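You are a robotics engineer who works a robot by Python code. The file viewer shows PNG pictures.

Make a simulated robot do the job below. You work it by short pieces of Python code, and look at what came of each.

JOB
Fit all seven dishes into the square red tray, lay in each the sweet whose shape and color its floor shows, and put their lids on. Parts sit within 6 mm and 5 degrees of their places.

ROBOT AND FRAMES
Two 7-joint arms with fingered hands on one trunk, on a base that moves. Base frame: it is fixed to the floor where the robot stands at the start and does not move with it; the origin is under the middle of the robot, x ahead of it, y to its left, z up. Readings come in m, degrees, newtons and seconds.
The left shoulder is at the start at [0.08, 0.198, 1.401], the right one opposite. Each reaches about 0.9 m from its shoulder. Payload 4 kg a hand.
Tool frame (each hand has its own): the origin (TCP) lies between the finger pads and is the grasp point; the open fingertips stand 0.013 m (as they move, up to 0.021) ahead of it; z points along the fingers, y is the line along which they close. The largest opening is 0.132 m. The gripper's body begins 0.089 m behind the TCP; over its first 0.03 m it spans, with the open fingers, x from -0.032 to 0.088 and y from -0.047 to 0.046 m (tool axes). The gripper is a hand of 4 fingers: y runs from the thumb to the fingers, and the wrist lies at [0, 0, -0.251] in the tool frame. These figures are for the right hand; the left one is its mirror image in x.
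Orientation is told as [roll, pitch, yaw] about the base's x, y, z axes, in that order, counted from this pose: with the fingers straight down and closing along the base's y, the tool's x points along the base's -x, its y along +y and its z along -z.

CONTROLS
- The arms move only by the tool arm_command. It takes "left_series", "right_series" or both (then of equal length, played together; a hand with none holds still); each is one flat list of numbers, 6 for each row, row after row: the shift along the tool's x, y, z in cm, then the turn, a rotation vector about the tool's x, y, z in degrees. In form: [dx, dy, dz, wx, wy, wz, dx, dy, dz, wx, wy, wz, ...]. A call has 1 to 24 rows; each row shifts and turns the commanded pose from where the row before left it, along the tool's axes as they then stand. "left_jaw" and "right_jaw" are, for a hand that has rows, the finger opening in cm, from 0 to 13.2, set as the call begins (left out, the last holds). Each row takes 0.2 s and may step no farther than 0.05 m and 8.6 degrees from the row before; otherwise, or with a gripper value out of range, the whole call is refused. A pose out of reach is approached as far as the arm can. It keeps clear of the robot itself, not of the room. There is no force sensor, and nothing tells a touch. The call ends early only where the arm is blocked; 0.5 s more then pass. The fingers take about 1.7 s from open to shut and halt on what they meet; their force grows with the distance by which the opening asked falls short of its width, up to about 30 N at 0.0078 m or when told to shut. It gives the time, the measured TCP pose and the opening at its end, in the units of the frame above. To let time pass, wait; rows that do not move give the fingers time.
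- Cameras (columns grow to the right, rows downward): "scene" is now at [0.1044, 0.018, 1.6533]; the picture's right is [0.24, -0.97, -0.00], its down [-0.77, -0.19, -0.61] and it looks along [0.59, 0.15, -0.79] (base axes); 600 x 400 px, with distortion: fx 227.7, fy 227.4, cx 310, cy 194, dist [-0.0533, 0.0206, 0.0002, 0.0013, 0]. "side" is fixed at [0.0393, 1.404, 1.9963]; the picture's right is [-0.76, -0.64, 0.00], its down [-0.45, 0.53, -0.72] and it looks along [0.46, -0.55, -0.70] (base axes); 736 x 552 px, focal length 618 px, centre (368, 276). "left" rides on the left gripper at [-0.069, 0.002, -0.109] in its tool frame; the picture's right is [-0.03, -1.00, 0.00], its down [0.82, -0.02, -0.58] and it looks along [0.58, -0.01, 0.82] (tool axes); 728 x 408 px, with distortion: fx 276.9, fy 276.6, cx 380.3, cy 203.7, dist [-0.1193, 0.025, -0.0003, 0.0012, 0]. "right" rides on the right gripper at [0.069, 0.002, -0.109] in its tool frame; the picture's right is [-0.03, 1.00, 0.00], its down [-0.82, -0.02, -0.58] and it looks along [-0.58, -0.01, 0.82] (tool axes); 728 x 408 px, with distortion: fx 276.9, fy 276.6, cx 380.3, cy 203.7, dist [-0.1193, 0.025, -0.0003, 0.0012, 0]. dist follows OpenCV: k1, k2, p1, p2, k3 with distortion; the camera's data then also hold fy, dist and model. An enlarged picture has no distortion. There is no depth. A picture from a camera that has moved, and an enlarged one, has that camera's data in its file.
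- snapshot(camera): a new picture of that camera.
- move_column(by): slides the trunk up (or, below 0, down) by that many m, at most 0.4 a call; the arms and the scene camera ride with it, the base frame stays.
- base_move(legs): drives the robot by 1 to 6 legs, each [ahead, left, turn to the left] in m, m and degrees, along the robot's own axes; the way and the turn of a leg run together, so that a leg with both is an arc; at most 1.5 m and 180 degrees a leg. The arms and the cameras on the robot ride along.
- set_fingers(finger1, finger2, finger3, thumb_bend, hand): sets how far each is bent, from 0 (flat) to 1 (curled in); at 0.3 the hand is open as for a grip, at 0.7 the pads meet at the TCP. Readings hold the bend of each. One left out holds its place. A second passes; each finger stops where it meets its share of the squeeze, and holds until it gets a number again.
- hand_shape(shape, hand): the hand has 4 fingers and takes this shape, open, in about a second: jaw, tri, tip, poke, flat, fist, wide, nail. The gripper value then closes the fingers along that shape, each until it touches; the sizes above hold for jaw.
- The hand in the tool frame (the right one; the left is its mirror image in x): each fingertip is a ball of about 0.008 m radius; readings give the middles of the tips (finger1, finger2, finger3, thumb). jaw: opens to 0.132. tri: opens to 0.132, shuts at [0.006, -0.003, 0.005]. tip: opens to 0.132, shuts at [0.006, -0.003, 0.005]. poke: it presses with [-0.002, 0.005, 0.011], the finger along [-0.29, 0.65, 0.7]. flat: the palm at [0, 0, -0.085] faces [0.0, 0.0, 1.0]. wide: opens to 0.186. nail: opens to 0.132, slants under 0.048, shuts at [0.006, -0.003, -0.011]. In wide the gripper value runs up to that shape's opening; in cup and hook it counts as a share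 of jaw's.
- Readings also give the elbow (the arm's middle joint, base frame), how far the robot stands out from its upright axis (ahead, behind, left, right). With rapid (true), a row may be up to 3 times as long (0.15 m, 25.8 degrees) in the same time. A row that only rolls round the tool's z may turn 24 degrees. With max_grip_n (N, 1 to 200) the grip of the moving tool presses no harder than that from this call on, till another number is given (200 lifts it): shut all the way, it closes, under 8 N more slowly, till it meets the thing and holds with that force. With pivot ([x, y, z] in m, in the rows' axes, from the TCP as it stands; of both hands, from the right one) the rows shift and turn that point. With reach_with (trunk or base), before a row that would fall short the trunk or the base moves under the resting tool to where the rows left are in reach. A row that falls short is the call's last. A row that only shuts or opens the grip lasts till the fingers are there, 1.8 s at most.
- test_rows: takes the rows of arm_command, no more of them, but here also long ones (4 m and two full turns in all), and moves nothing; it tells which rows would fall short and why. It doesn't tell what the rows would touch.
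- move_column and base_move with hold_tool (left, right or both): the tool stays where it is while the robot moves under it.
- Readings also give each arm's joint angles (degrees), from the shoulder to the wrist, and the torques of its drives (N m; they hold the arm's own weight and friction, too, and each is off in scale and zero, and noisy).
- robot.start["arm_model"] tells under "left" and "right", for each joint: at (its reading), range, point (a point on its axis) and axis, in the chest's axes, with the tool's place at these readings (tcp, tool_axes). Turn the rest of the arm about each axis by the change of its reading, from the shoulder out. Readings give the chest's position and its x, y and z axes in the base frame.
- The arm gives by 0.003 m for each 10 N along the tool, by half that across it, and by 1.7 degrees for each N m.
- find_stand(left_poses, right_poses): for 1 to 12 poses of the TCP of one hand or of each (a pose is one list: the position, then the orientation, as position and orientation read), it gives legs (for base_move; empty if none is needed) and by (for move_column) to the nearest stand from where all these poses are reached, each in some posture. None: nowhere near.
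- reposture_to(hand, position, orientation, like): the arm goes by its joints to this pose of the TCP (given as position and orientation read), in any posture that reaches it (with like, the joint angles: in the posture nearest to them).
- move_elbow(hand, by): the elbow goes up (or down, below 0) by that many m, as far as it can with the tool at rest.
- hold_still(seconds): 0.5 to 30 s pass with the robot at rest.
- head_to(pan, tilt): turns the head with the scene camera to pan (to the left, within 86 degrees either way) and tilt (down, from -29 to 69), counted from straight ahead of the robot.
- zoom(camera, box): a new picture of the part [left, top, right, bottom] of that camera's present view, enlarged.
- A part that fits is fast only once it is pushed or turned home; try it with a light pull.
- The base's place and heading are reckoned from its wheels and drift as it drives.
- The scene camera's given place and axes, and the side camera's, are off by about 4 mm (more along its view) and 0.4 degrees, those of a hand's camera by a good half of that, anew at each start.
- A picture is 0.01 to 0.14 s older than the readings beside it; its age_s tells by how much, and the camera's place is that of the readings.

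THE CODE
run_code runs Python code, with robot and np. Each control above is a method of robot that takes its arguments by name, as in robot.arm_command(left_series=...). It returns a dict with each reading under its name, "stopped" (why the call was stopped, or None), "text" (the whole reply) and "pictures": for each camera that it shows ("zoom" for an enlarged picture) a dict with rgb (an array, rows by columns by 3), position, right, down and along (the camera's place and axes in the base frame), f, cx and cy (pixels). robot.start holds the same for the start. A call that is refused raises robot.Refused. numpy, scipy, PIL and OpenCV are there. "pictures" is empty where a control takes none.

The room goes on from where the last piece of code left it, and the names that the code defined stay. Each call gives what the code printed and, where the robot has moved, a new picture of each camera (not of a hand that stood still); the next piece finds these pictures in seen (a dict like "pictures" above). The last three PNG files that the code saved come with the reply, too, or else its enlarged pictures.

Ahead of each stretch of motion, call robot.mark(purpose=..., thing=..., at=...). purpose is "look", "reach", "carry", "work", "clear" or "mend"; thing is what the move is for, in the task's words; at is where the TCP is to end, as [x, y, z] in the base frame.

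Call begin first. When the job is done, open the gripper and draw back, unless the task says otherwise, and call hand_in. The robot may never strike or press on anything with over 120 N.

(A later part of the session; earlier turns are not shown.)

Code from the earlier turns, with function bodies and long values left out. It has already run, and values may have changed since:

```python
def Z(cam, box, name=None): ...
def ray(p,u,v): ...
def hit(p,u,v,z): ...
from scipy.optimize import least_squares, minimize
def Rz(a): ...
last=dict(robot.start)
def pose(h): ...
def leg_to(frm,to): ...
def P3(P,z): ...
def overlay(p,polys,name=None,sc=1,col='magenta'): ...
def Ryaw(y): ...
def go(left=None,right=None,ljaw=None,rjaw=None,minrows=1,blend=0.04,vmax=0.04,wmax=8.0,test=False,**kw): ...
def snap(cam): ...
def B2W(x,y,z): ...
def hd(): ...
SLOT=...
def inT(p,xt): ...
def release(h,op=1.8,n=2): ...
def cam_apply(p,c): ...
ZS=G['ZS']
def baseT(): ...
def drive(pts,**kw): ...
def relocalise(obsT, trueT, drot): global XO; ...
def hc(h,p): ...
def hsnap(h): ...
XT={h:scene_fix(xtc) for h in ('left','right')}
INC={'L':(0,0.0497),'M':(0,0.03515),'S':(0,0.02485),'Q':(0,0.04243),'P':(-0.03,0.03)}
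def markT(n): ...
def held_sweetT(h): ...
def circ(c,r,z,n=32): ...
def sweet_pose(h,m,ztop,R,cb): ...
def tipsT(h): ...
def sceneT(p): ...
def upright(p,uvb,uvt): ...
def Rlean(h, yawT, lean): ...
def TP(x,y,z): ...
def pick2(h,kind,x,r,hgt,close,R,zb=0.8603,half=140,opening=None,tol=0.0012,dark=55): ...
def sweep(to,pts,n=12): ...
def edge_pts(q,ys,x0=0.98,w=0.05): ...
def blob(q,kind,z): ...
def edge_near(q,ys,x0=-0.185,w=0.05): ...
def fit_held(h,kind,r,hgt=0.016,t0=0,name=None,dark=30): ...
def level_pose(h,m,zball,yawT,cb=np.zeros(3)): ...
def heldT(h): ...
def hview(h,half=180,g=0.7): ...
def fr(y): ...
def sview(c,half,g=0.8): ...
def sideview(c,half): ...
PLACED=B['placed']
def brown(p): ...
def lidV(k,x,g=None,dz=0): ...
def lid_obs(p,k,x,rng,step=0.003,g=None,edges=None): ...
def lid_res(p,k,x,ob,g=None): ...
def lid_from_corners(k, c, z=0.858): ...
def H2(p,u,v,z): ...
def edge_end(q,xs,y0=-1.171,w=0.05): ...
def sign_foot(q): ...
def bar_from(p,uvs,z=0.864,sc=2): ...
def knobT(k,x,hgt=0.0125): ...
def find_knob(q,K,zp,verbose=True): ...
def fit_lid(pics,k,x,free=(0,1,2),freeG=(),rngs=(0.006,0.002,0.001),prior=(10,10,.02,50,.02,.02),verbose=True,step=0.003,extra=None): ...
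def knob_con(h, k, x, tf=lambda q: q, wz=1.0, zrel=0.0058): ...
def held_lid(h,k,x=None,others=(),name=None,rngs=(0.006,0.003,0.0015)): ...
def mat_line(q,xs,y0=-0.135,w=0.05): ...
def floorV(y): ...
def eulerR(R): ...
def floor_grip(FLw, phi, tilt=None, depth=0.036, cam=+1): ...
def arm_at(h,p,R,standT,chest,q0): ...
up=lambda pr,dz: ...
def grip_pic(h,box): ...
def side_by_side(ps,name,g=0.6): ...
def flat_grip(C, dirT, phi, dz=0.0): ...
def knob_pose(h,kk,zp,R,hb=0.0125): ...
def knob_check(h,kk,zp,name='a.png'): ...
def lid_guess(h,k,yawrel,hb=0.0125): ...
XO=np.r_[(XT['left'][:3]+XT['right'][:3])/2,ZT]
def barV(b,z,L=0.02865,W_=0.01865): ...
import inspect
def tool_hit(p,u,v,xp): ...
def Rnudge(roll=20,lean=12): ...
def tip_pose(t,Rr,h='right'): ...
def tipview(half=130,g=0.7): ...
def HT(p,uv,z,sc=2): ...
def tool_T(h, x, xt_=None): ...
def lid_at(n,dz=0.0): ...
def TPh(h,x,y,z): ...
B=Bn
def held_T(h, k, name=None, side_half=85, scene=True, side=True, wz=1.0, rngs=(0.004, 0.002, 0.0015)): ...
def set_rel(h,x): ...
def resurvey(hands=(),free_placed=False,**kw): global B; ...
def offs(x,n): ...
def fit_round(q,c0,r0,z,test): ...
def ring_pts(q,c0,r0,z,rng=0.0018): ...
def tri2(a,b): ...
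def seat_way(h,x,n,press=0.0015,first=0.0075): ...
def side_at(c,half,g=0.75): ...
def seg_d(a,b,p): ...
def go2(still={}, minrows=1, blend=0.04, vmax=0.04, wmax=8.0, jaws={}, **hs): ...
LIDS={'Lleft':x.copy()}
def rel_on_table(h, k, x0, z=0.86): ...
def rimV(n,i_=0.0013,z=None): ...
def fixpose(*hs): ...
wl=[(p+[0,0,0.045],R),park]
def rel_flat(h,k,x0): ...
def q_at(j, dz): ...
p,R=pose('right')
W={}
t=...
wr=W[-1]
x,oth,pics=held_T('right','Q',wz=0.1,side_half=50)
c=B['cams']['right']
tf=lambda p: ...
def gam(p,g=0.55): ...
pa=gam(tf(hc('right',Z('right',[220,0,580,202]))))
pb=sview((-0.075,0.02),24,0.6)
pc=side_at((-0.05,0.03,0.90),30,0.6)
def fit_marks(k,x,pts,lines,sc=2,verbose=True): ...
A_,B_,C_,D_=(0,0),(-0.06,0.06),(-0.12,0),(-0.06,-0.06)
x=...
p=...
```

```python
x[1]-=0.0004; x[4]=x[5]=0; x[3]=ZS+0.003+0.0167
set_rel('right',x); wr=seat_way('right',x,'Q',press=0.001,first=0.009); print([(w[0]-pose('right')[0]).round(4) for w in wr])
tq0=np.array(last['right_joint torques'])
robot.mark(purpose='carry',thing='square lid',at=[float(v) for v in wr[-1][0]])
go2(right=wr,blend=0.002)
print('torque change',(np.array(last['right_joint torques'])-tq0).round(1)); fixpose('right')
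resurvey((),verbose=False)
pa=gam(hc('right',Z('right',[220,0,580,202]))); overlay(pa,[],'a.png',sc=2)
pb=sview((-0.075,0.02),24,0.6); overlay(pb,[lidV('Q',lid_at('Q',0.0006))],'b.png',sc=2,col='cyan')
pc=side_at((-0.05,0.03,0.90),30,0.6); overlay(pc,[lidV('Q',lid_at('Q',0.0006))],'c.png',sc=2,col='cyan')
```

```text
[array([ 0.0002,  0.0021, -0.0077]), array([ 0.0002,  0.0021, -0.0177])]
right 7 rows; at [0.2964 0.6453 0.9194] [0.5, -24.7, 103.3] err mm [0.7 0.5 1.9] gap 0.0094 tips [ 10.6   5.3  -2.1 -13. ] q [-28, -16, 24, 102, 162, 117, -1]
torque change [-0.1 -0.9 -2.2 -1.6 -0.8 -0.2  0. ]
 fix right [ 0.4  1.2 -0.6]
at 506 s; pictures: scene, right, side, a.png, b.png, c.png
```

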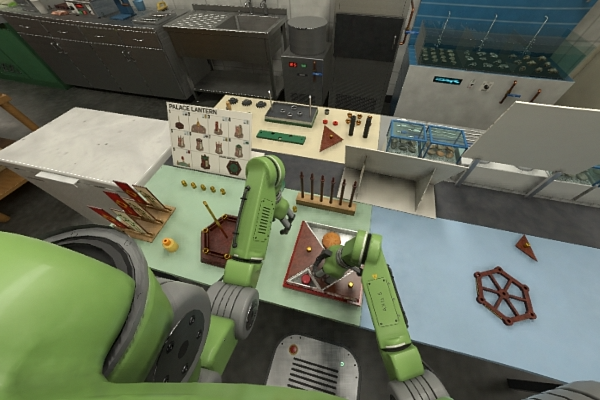

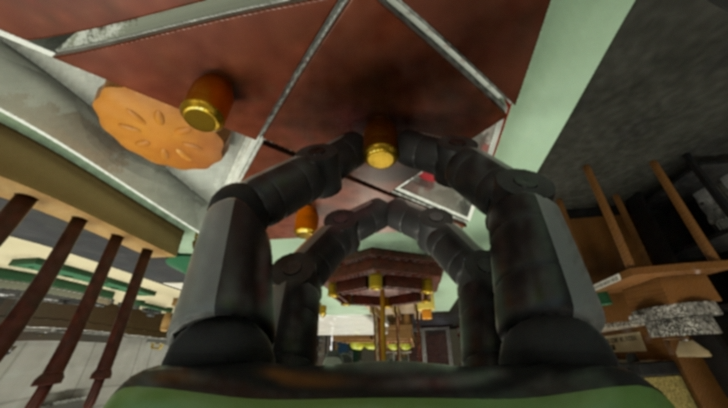

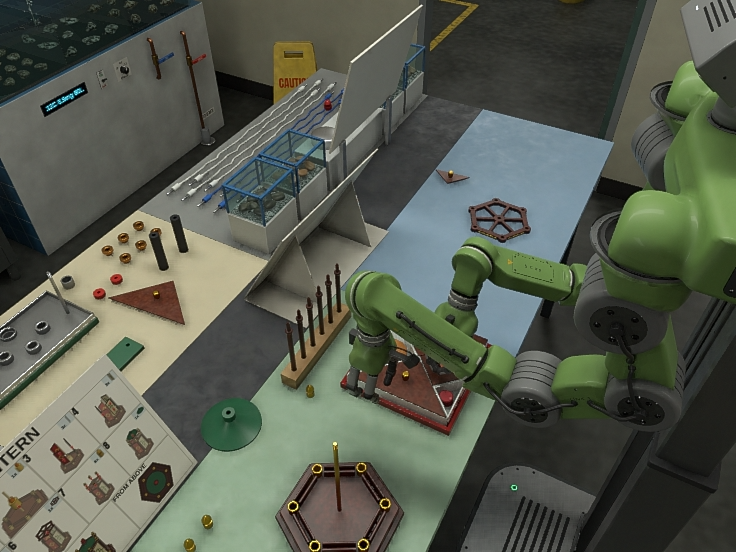

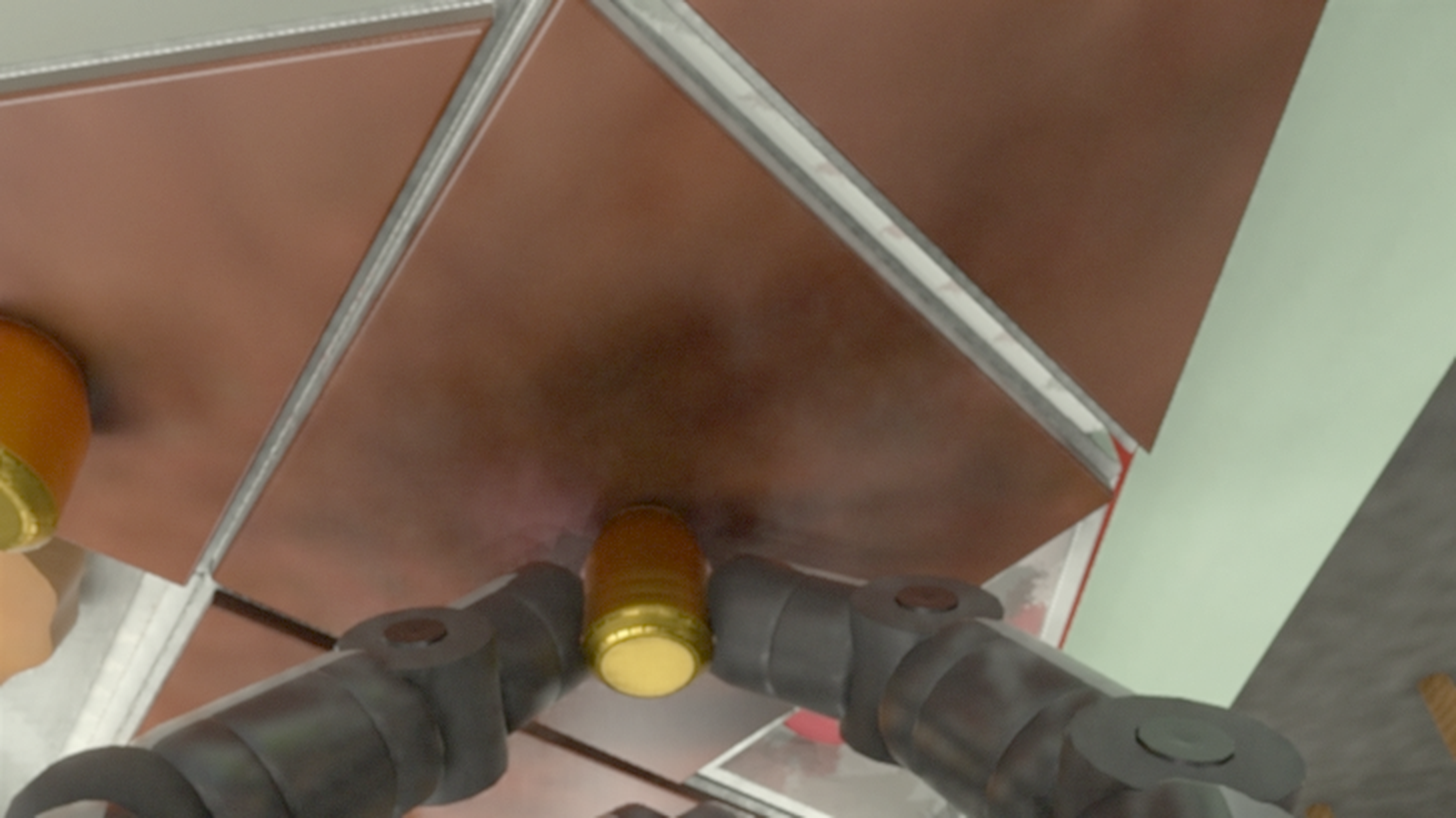

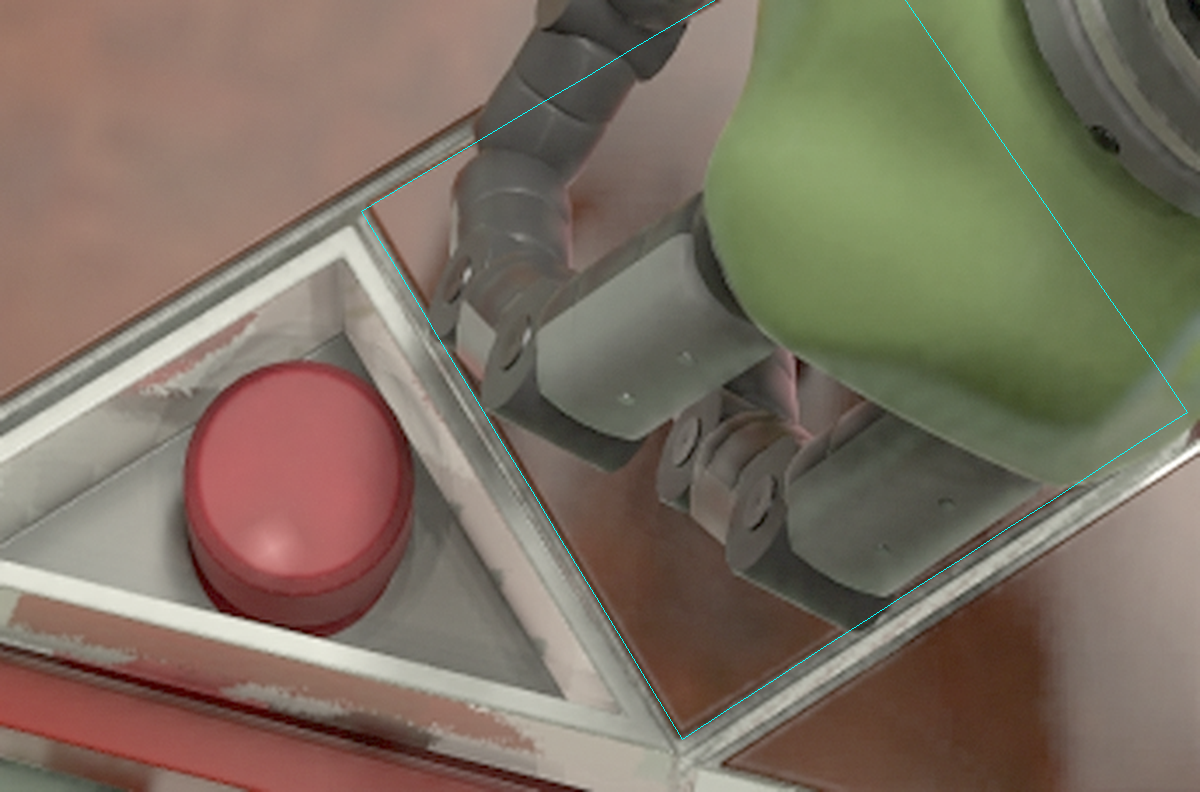

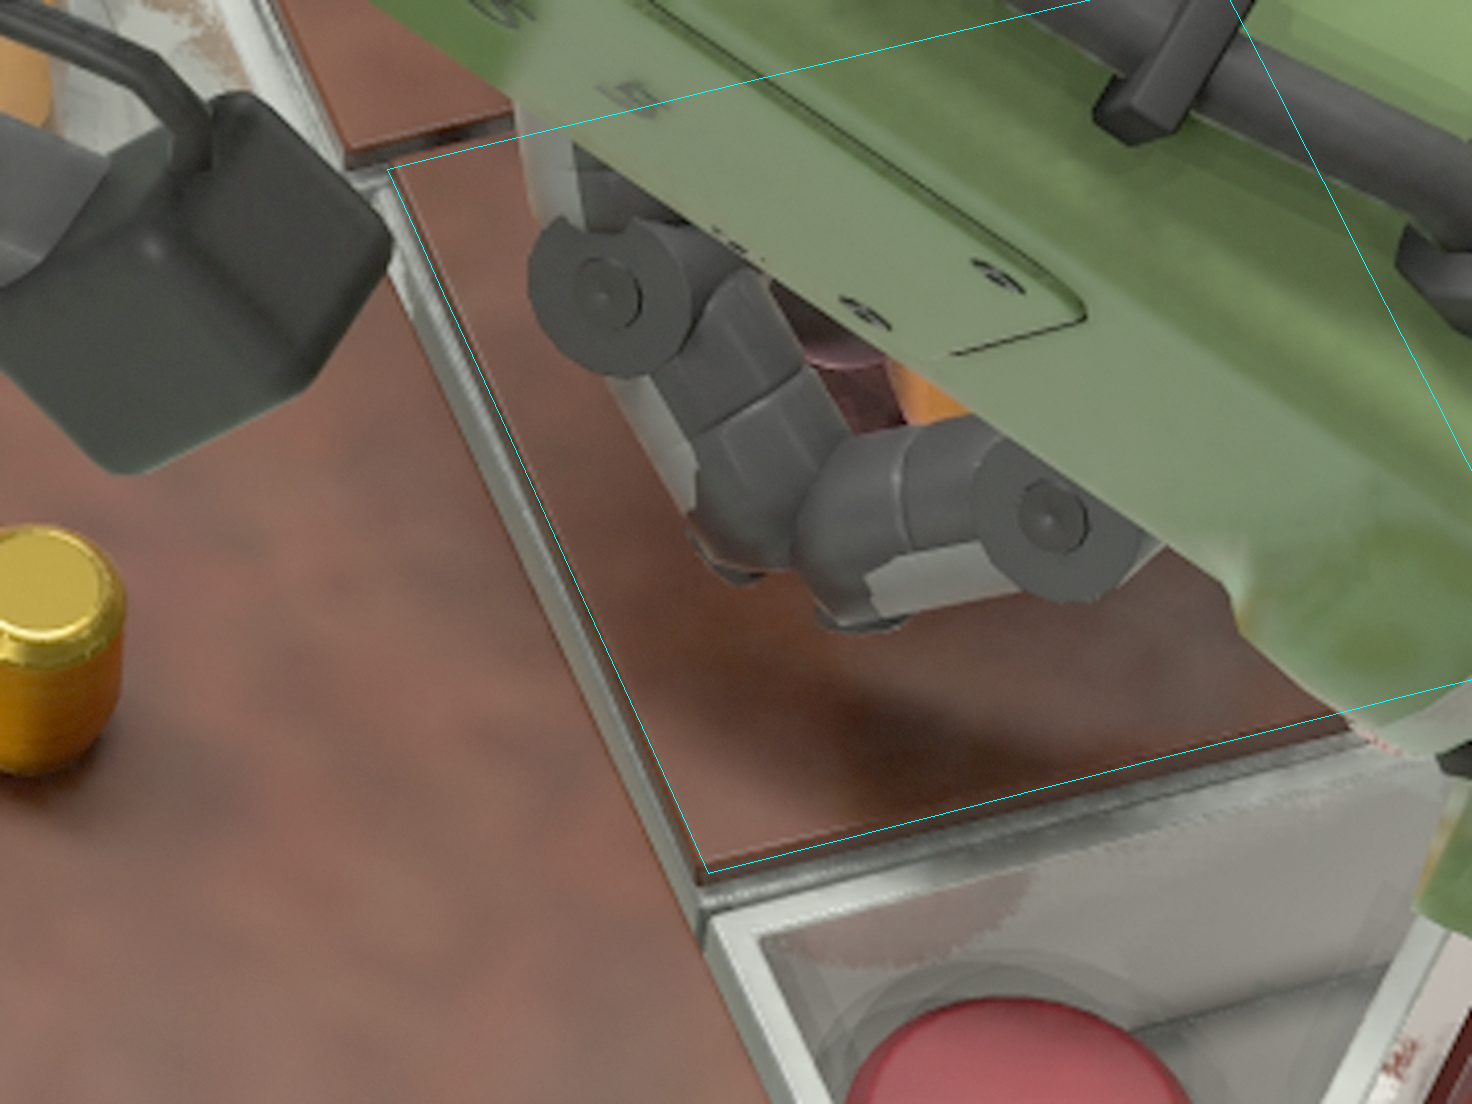

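```python
LIDS['Q']=lid_at('Q',0.0007)
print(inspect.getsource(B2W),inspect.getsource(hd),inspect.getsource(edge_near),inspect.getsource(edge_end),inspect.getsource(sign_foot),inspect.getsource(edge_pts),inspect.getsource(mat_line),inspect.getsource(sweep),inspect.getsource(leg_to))
robot.mark(purpose='clear',thing='square lid',at=[float(v) for v in B2W([0.41,-0.17,1.0])])
release('right',3.0,n=3)
p,R=pose('right'); wr=[(p+[0,0,0.045],R),(np.array(B2W([0.41,-0.17,1.0])),Ryaw(hd()+90))]
wl=[(np.array(B2W([0.41,0.18,1.0])),Ryaw(hd()+177))]
t=go(left=wl,right=wr,test=True,blend=0.025)
if 'every row is in reach' in t['text']: go2(left=wl,right=wr,blend=0.025)
resurvey((),verbose=False); overlay(sview((-0.01,-0.01),58),[lidV(PLACED[n][0],lid_at(n,0.0006)) for n in LIDS],'b.png',sc=2,col='cyan')
```

```text
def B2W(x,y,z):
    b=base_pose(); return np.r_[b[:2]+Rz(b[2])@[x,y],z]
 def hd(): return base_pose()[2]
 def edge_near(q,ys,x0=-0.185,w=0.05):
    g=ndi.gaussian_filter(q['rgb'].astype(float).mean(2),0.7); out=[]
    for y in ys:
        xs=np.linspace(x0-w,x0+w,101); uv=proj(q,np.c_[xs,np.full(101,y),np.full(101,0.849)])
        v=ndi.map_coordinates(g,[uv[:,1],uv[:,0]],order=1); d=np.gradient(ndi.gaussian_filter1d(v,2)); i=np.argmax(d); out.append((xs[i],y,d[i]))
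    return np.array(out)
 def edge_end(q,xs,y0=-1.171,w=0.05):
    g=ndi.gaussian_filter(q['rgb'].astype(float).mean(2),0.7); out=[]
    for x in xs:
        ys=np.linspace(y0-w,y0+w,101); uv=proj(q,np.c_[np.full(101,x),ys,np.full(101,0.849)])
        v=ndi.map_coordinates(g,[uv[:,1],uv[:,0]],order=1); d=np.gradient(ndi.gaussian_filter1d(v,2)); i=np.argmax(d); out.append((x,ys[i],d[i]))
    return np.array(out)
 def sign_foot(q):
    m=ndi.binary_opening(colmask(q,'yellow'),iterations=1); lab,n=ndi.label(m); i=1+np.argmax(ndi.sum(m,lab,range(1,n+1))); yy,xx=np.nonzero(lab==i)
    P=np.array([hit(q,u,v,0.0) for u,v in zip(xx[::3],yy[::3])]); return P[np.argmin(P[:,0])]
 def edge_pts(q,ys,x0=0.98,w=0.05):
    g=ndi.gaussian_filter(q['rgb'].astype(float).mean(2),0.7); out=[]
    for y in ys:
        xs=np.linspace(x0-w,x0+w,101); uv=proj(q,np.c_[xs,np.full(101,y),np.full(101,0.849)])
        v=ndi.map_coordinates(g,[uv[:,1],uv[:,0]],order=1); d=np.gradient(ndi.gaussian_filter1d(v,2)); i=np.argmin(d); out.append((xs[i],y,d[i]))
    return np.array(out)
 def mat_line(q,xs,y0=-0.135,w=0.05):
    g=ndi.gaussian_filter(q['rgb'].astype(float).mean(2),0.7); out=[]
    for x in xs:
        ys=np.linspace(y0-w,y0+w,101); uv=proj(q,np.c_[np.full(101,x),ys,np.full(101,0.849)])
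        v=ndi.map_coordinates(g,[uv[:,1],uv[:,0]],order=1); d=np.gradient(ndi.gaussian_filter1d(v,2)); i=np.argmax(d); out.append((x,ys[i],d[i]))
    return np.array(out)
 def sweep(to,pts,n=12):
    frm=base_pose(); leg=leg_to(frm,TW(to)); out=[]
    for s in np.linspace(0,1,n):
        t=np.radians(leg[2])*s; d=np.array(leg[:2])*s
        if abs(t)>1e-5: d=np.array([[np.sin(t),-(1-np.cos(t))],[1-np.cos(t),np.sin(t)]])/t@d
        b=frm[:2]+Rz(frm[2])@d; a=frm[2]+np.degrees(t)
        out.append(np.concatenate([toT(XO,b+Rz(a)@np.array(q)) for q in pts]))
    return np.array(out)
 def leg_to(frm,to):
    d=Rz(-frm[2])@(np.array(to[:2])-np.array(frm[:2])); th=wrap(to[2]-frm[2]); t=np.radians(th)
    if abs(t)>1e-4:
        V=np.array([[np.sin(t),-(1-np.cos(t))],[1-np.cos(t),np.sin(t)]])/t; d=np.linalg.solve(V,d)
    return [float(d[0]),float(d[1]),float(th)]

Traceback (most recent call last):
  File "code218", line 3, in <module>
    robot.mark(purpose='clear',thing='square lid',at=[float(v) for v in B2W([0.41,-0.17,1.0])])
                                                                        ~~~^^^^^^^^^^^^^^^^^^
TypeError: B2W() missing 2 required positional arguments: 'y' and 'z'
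at 506 s; pictures: none, as the robot has not moved
```

```python
robot.mark(purpose='clear',thing='square lid',at=[float(v) for v in B2W(0.41,-0.17,1.0)])
p,R=pose('right'); wr=[(p+[0,0,0.045],R),(B2W(0.41,-0.17,1.0),Ryaw(hd()+90))]
wl=[(B2W(0.41,0.18,1.0),Ryaw(hd()+177))]
t=go(left=wl,right=wr,test=True,blend=0.025)
if 'every row is in reach' in t['text']:
    release('right',3.0,n=3); p,R=pose('right'); wr[0]=(p+[0,0,0.045],R)
    go2(left=wl,right=wr,blend=0.025)
    resurvey((),verbose=False); overlay(sview((-0.01,-0.01),58),[lidV(PLACED[n][0],lid_at(n,0.0006)) for n in LIDS],'b.png',sc=2,col='cyan')
```

```text
9 rows; every row is in reach
left fingertips at the last pose, as now bent (base frame): [[0.289, 0.753, 0.995], [0.324, 0.763, 0.995], [0.311, 0.807, 0.995], [0.276, 0.797, 0.995]]
right fingertips at the last pose, as now bent (base frame): [[0.409, 0.427, 0.993], [0.402, 0.462, 0.993], [0.411, 0.465, 0.992], [0.432, 0.435, 0.993]]
released 0.0238
left 9 rows; at [0.3003 0.7817 1.    ] [-0.3, 0.1, -164.0] err mm [-0.7  1.8  0. ] gap 0.0305 tips [ 22.   22.9 -23.5 -21.9] q [-3, -36, 75, 75, 118, 150, 28]
right 9 rows; at [0.4145 0.4471 0.9998] [-0.4, -0.5, 109.1] err mm [-0.2 -1.8 -0.2] gap 0.0304 tips [ 22.8  23.1 -22.4 -23. ] q [-4, -29, 63, 84, 108, 163, -69]
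at 511 s; pictures: scene, right, left, side, b.png
```

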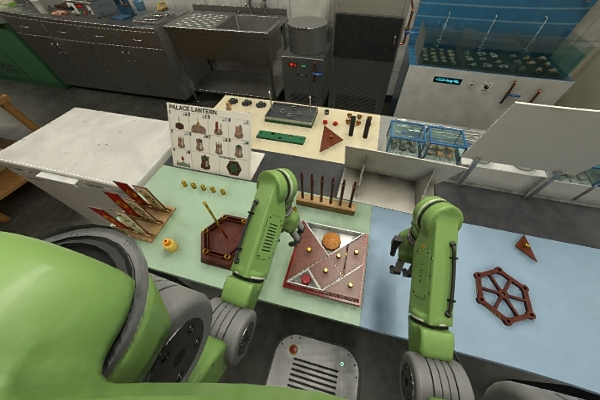

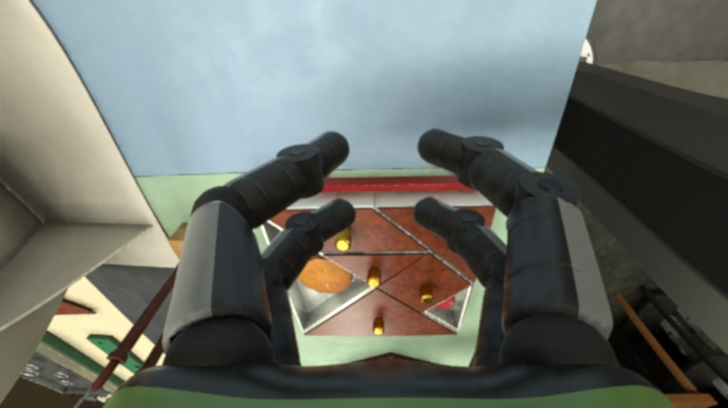

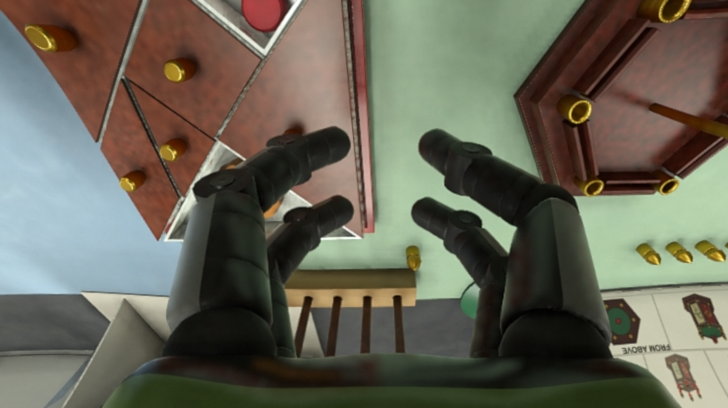

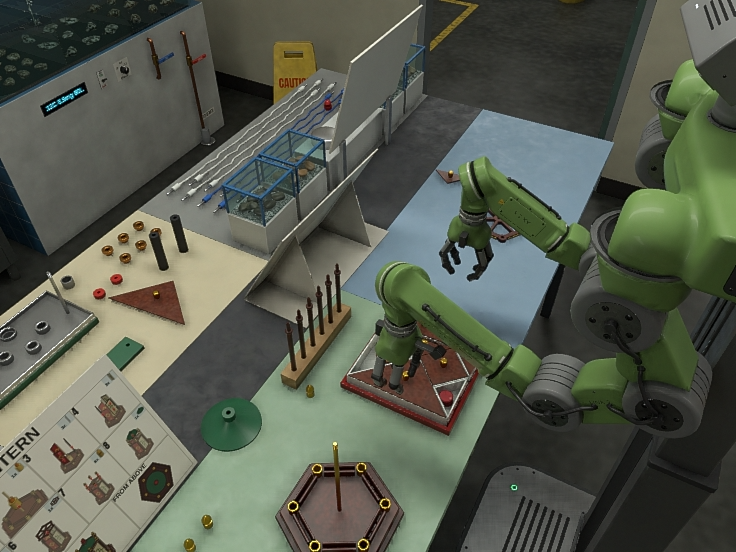

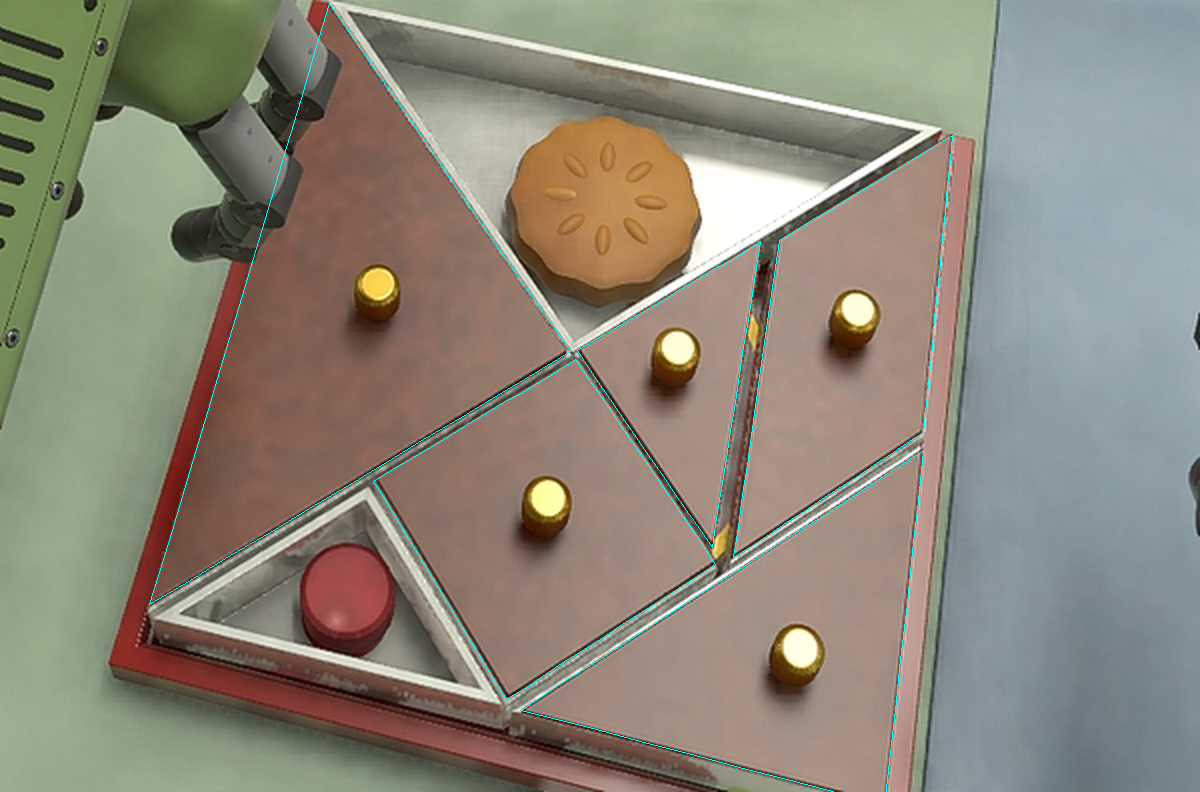

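```python
qs=sview((-0.01,-0.01),52,1.0); KN={}
for n in LIDS:
    try: KN[n]=find_knob(qs,markT(n),ZS+0.0036); print(n,((KN[n]-markT(n))*1e3).round(1))
    except Exception as e: print(n,e)
print(baseT(),last['stands out'])
robot.mark(purpose='reach',thing='second large triangular lid',at=[float(v) for v in TP(0.674,0.095,0.876)])
drive([(-0.56,-1.485,0)])
q=sceneT(snap('scene')); en=edge_near(q,np.linspace(-1.12,-0.75,8)); ee=edge_end(q,np.linspace(-0.12,0.25,8)); print(en.round(3),ee.round(3))
```

```text
knob [-0.03 70.8   7.05] inl 23/31
Lleft [-0.2  0.6]
Si 'NoneType' object is not subscriptable
P 'NoneType' object is not subscriptable
M 'NoneType' object is not subscriptable
knob [-57.76  -0.16   6.24] inl 13/40
Q [ 1.8 -0.1]
[-0.4197 -0.037  -0.0774] [0.473, 0.275, 0.275, 0.275]
legs [[-0.139, -1.448, 0.077]]
at T [-0.564 -1.473  0.086] t 518.4 [0.474, 0.275, 0.275, 0.275]
[[-0.224 -1.12   1.302]
 [-0.187 -1.067  9.759]
 [-0.186 -1.014  9.298]
 [-0.188 -0.961  9.225]
 [-0.187 -0.909  9.504]
 [-0.188 -0.856  9.333]
 [-0.189 -0.803 10.186]
 [-0.188 -0.75   9.092]] [[-0.12  -1.149  3.602]
 [-0.067 -1.143  3.51 ]
 [-0.014 -1.139  3.657]
 [ 0.039 -1.134  3.608]
 [ 0.091 -1.131  4.312]
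 [ 0.144 -1.19   4.797]
 [ 0.197 -1.217  4.23 ]
 [ 0.25  -1.186  5.42 ]]
at 518 s; pictures: scene, right, left, side, 1419_zoom.png
```

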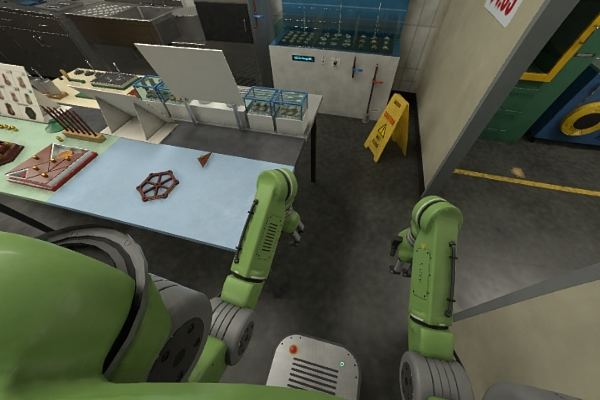

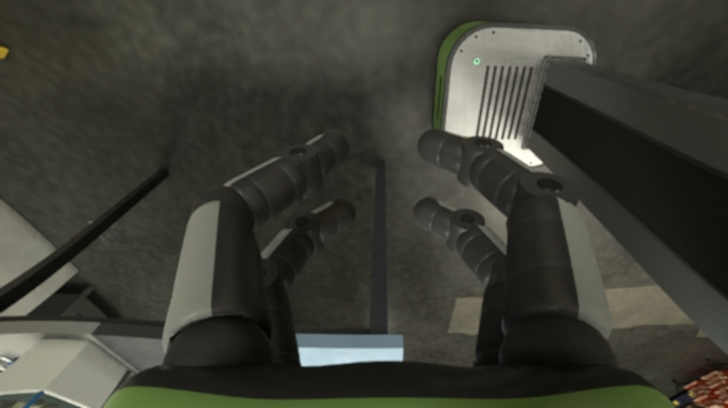

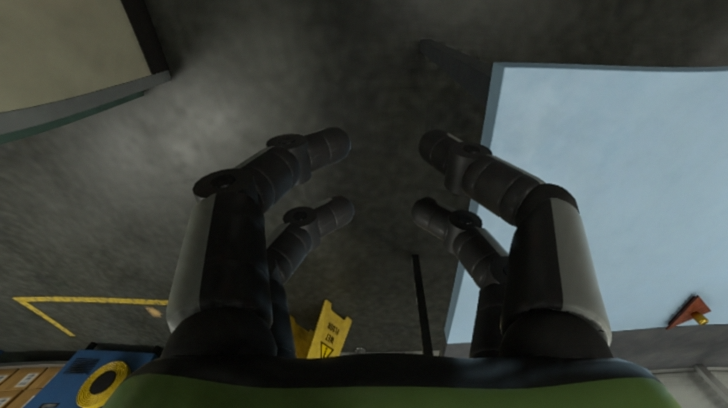

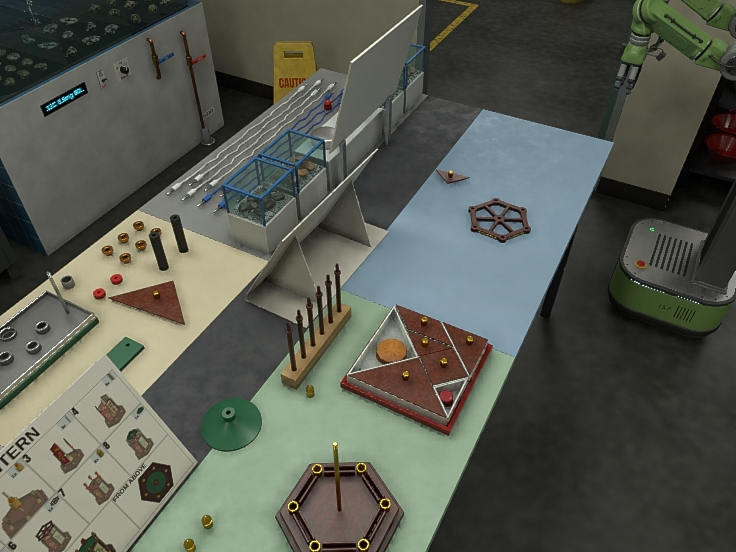

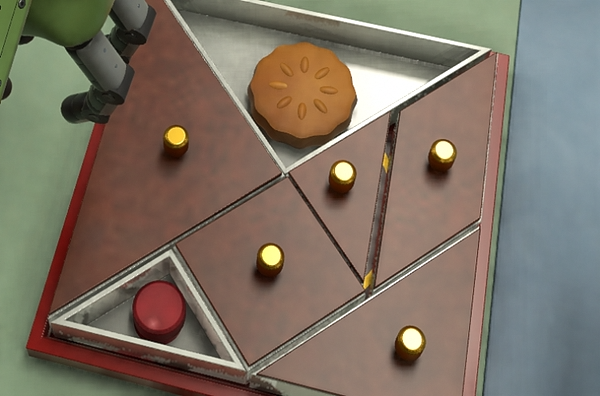

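```python
ql=inT(hsnap('left'),XO)
en=edge_near(ql,np.linspace(-1.14,-0.95,6)); ee=edge_end(ql,[-0.16,-0.14,-0.12,-0.1,0.15,0.2,0.25],w=0.03); print(en.round(3),ee.round(3))
print(hit(ql,503,67,0.849).round(3),hit(ql,447,343,0.849).round(3),'sign',sign_foot(ql).round(3),sign_foot(q).round(3))
print('small2 knob',hit(ql,702,320,0.878).round(3))
overlay(ql,[P3(np.array([[-0.185,-1.171],[0.975,-1.171],[0.975,0],[-0.185,0]]),0.849)],'a.png',sc=2,col='cyan')
```

```text
[[-0.186 -1.14  17.012]
 [-0.187 -1.102 17.198]
 [-0.187 -1.064 16.629]
 [-0.187 -1.026 17.581]
 [-0.187 -0.988 16.935]
 [-0.179 -0.95  34.235]] [[-0.16  -1.181 11.835]
 [-0.14  -1.181 11.554]
 [-0.12  -1.181 11.413]
 [-0.1   -1.178 18.782]
 [ 0.15  -1.179  8.419]
 [ 0.2   -1.178  8.043]
 [ 0.25  -1.178  8.696]]
[-0.185 -1.183  0.849] [ 0.289 -1.177  0.849] sign [ 1.325 -1.694  0.   ] [ 1.349 -1.681  0.   ]
small2 knob [ 0.218 -0.714  0.878]
at 518 s; pictures: a.png
```

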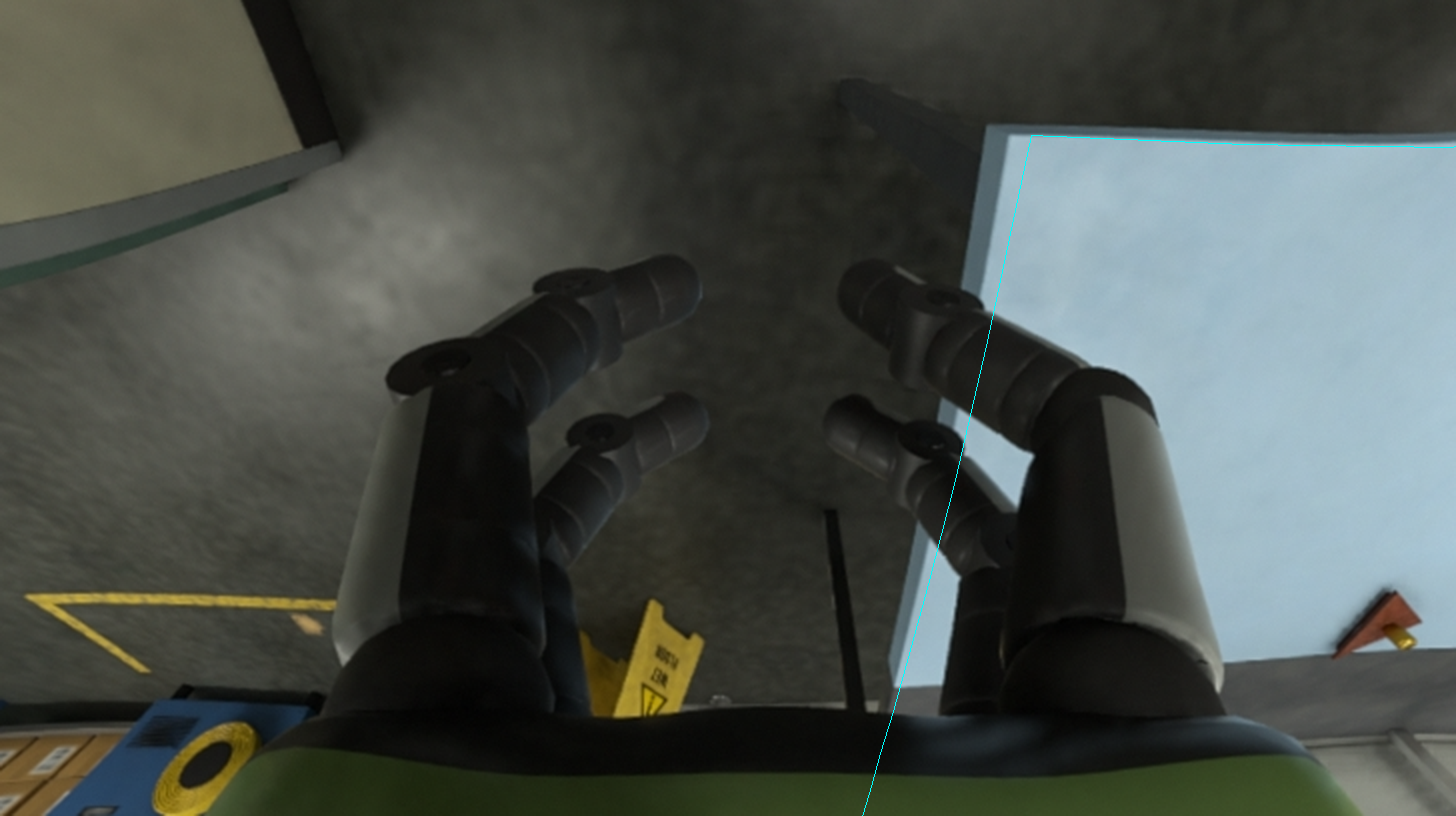

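```python
relocalise((-0.186,-1.181),(-0.185,-1.171),0.35)
drive([(0.925,-1.484,0)])
ql=inT(hsnap('left'),XO); print('sign',sign_foot(ql).round(3))
q=sceneT(snap('scene'))
polys=[P3(np.array([[-0.185,-1.171],[0.975,-1.171],[0.975,0],[-0.185,0]]),0.849),circ((1.318,-1.695),0.01,0.0),circ((0.933,-1.129),0.015,0.0)]
overlay(ql,polys,'a.png',sc=2,col='cyan'); overlay(q,polys,'b.png',sc=2,col='cyan'); overlay(inT(hsnap('right'),XO),polys,'c.png',sc=2,col='cyan')
```

```text
XO [ 0.3527  0.637  19.3752  0.8505] base [-0.565 -1.461 -0.264]
legs [[1.49, -0.02, 0.264]]
at T [ 0.915 -1.479  0.513] t 527.0 [0.474, 0.275, 0.275, 0.275]
sign [ 1.309 -1.701  0.   ]
at 527 s; pictures: scene, right, left, side, a.png, b.png, c.png
```

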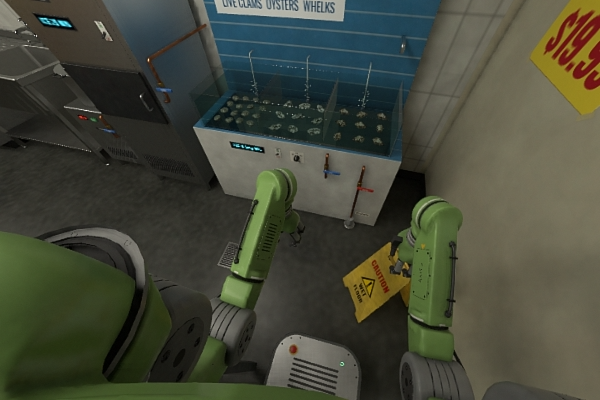

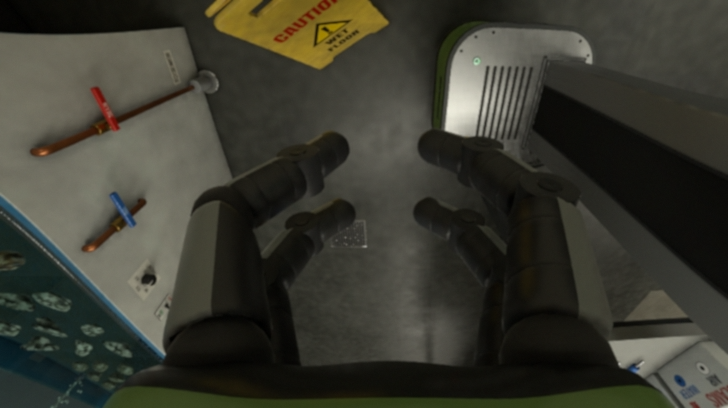

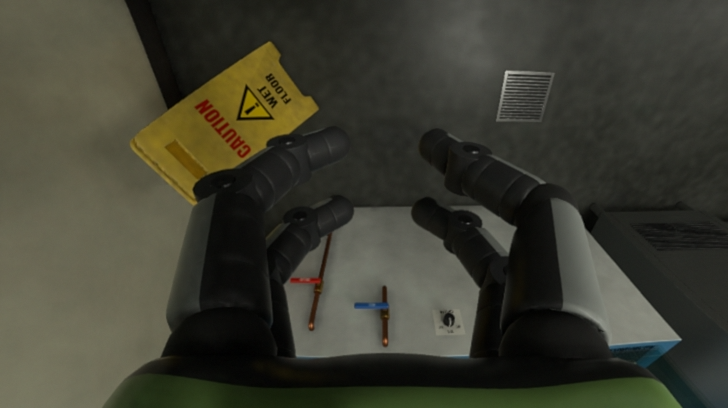

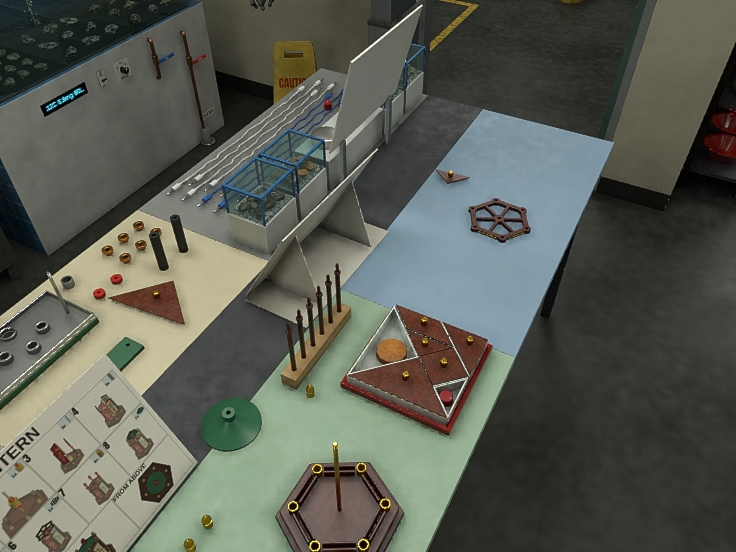

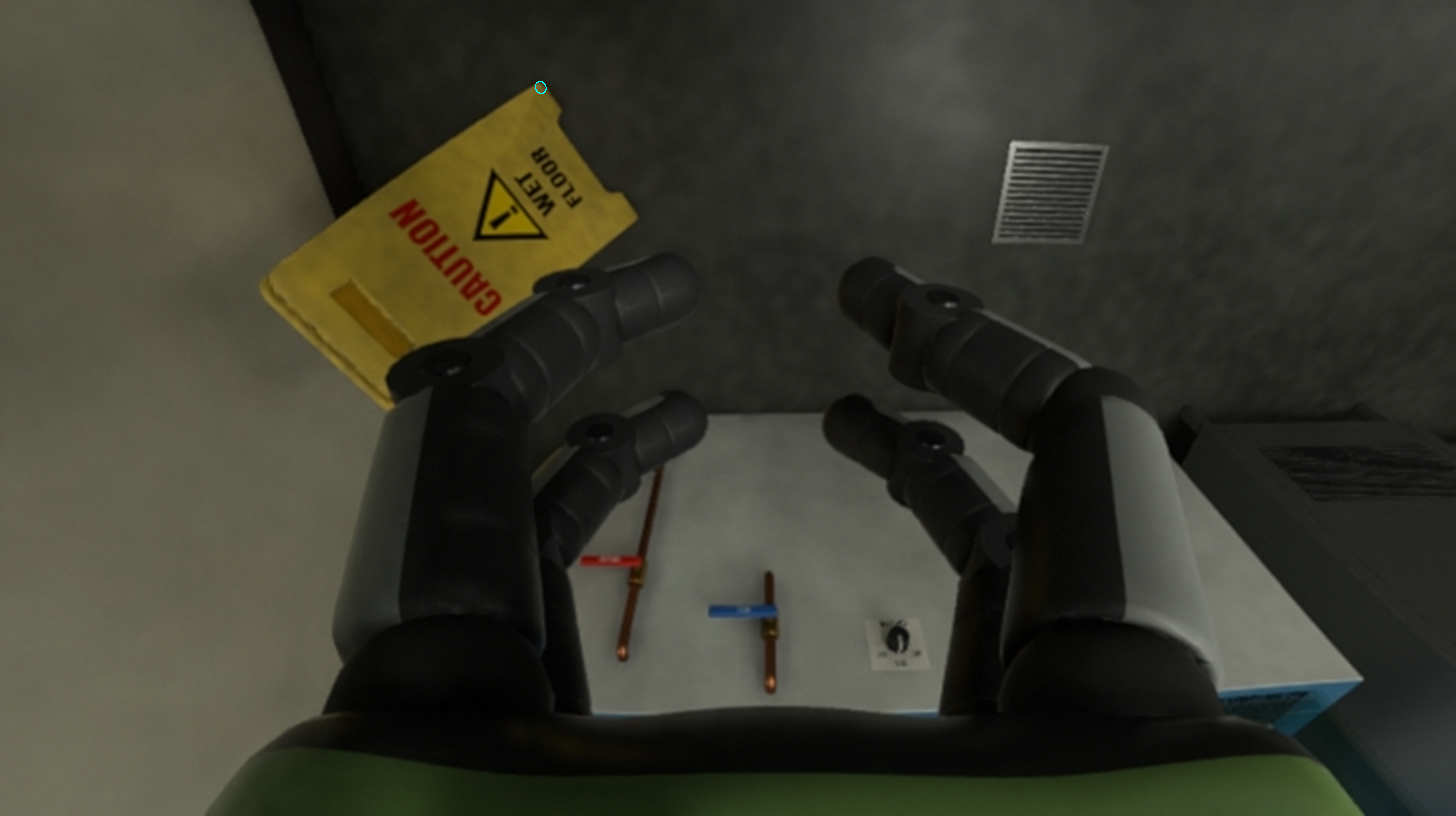

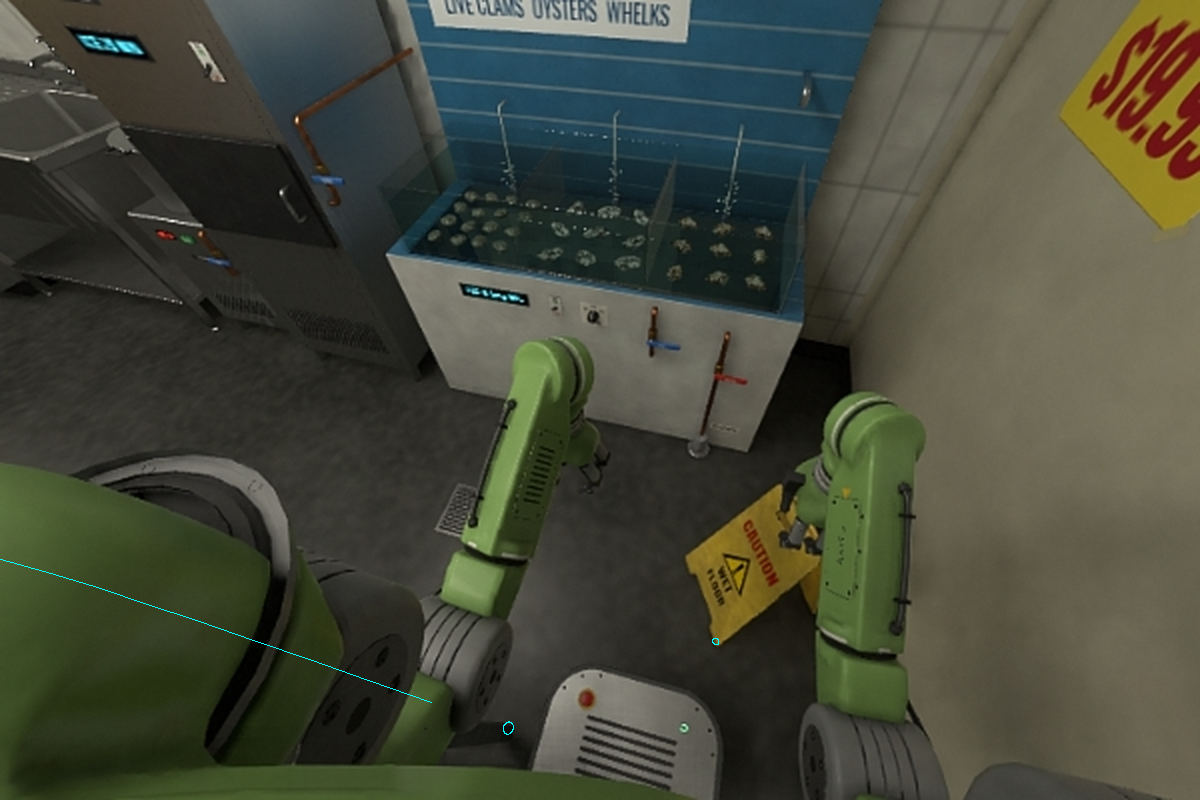

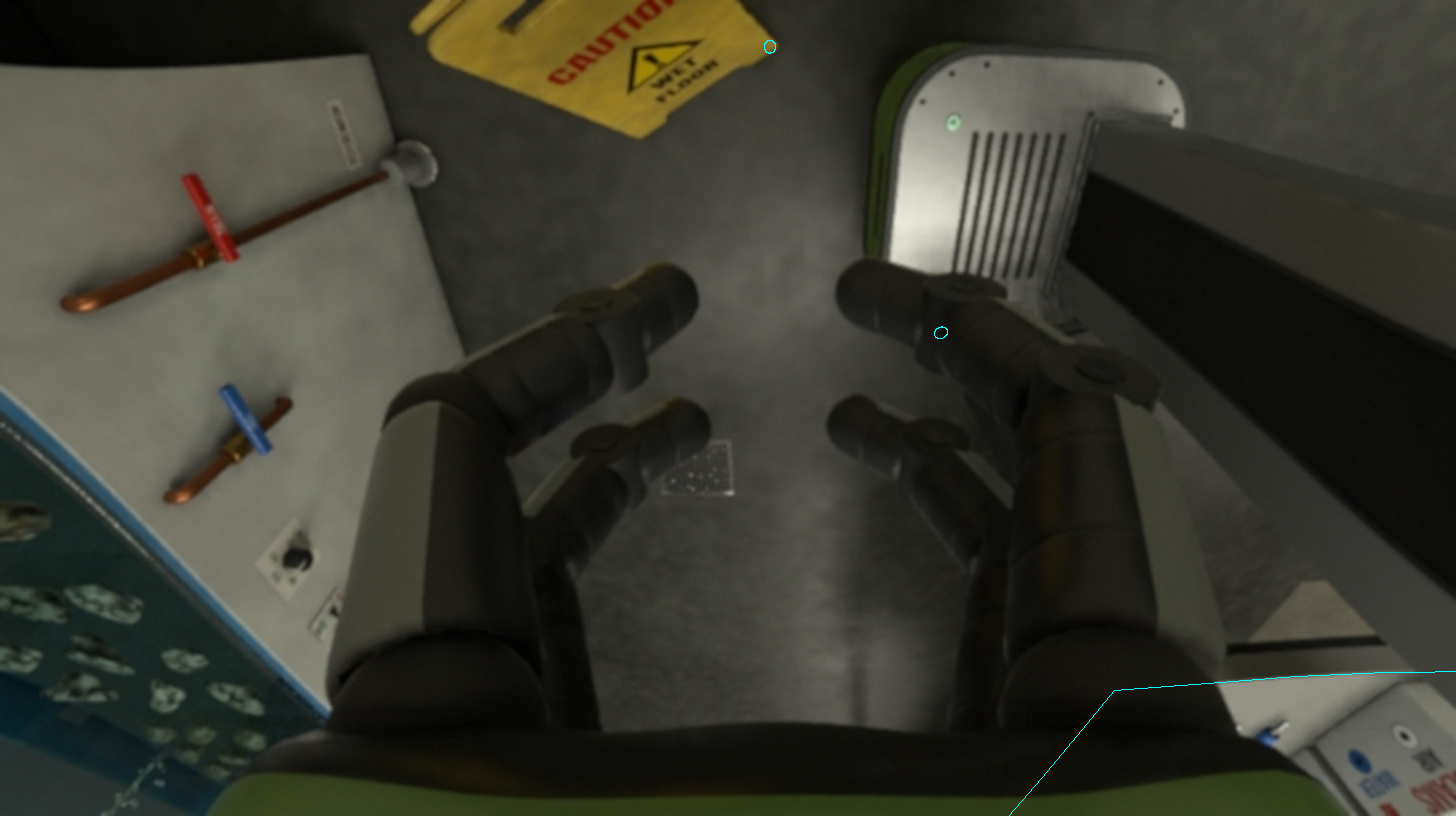

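```python
relocalise((1.309,-1.701),(1.318,-1.695),0.0)
drive([(1.275,-1.135,90)])
q=sceneT(snap('scene')); ql=inT(hsnap('left'),XO)
e1=edge_pts(q,np.linspace(-0.3,0.6,10)); e2=edge_pts(ql,np.linspace(-0.85,-0.7,4)); print(e1.round(3),e2.round(3)); print(mat_line(q,[0.75,0.8,0.85,0.9,0.95]).round(3))
overlay(q,polys,'b.png',sc=2,col='cyan')
print(sweep((1.21,-0.05,180),[(0.46,0.22),(0.46,-0.22),(-0.275,-0.275),(0.275,0.275)]).round(2))
```

```text
XO [ 0.3462  0.6283 19.3752  0.8505] base [ 0.924 -1.473  0.513]
legs [[0.541, -0.012, 89.487]]
at T [ 1.265 -1.141 90.319] t 531.4 [0.472, 0.275, 0.275, 0.275]
[[  0.985  -0.3    -8.197]
 [  0.986  -0.2    -8.169]
 [  0.988  -0.1   -10.716]
 [  0.991   0.     -9.834]
 [  0.991   0.1   -10.642]
 [  0.99    0.2    -8.362]
 [  0.993   0.3    -9.318]
 [  0.993   0.4    -8.49 ]
 [  0.997   0.5    -9.533]
 [  0.996   0.6   -10.431]] [[  0.93   -0.85    0.   ]
 [  0.949  -0.8   -19.844]
 [  0.942  -0.75  -20.61 ]
 [  0.944  -0.7   -19.628]]
[[ 0.75  -0.12   3.232]
 [ 0.8   -0.118  3.169]
 [ 0.85  -0.122  2.52 ]
 [ 0.9   -0.119  3.026]
 [ 0.95  -0.122  3.053]]
[[ 1.04 -0.68  1.48 -0.68  1.54 -1.41  0.99 -0.87]
 [ 1.05 -0.63  1.48 -0.57  1.65 -1.29  1.02 -0.82]
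 [ 1.04 -0.58  1.47 -0.45  1.73 -1.14  1.05 -0.77]
 [ 1.04 -0.53  1.43 -0.35  1.79 -0.99  1.06 -0.72]
 [ 1.02 -0.48  1.39 -0.24  1.83 -0.83  1.07 -0.67]
 [ 1.   -0.44  1.33 -0.15  1.85 -0.67  1.08 -0.61]
 [ 0.97 -0.4   1.25 -0.06  1.85 -0.5   1.07 -0.56]
 [ 0.93 -0.36  1.17  0.01  1.82 -0.34  1.06 -0.5 ]
 [ 0.89 -0.33  1.07  0.07  1.76 -0.18  1.04 -0.45]
 [ 0.85 -0.3   0.97  0.12  1.69 -0.03  1.01 -0.41]
 [ 0.8  -0.28  0.86  0.15  1.6   0.1   0.97 -0.36]
 [ 0.75 -0.27  0.75  0.17  1.48  0.23  0.93 -0.32]]
at 531 s; pictures: scene, right, left, side, b.png
```

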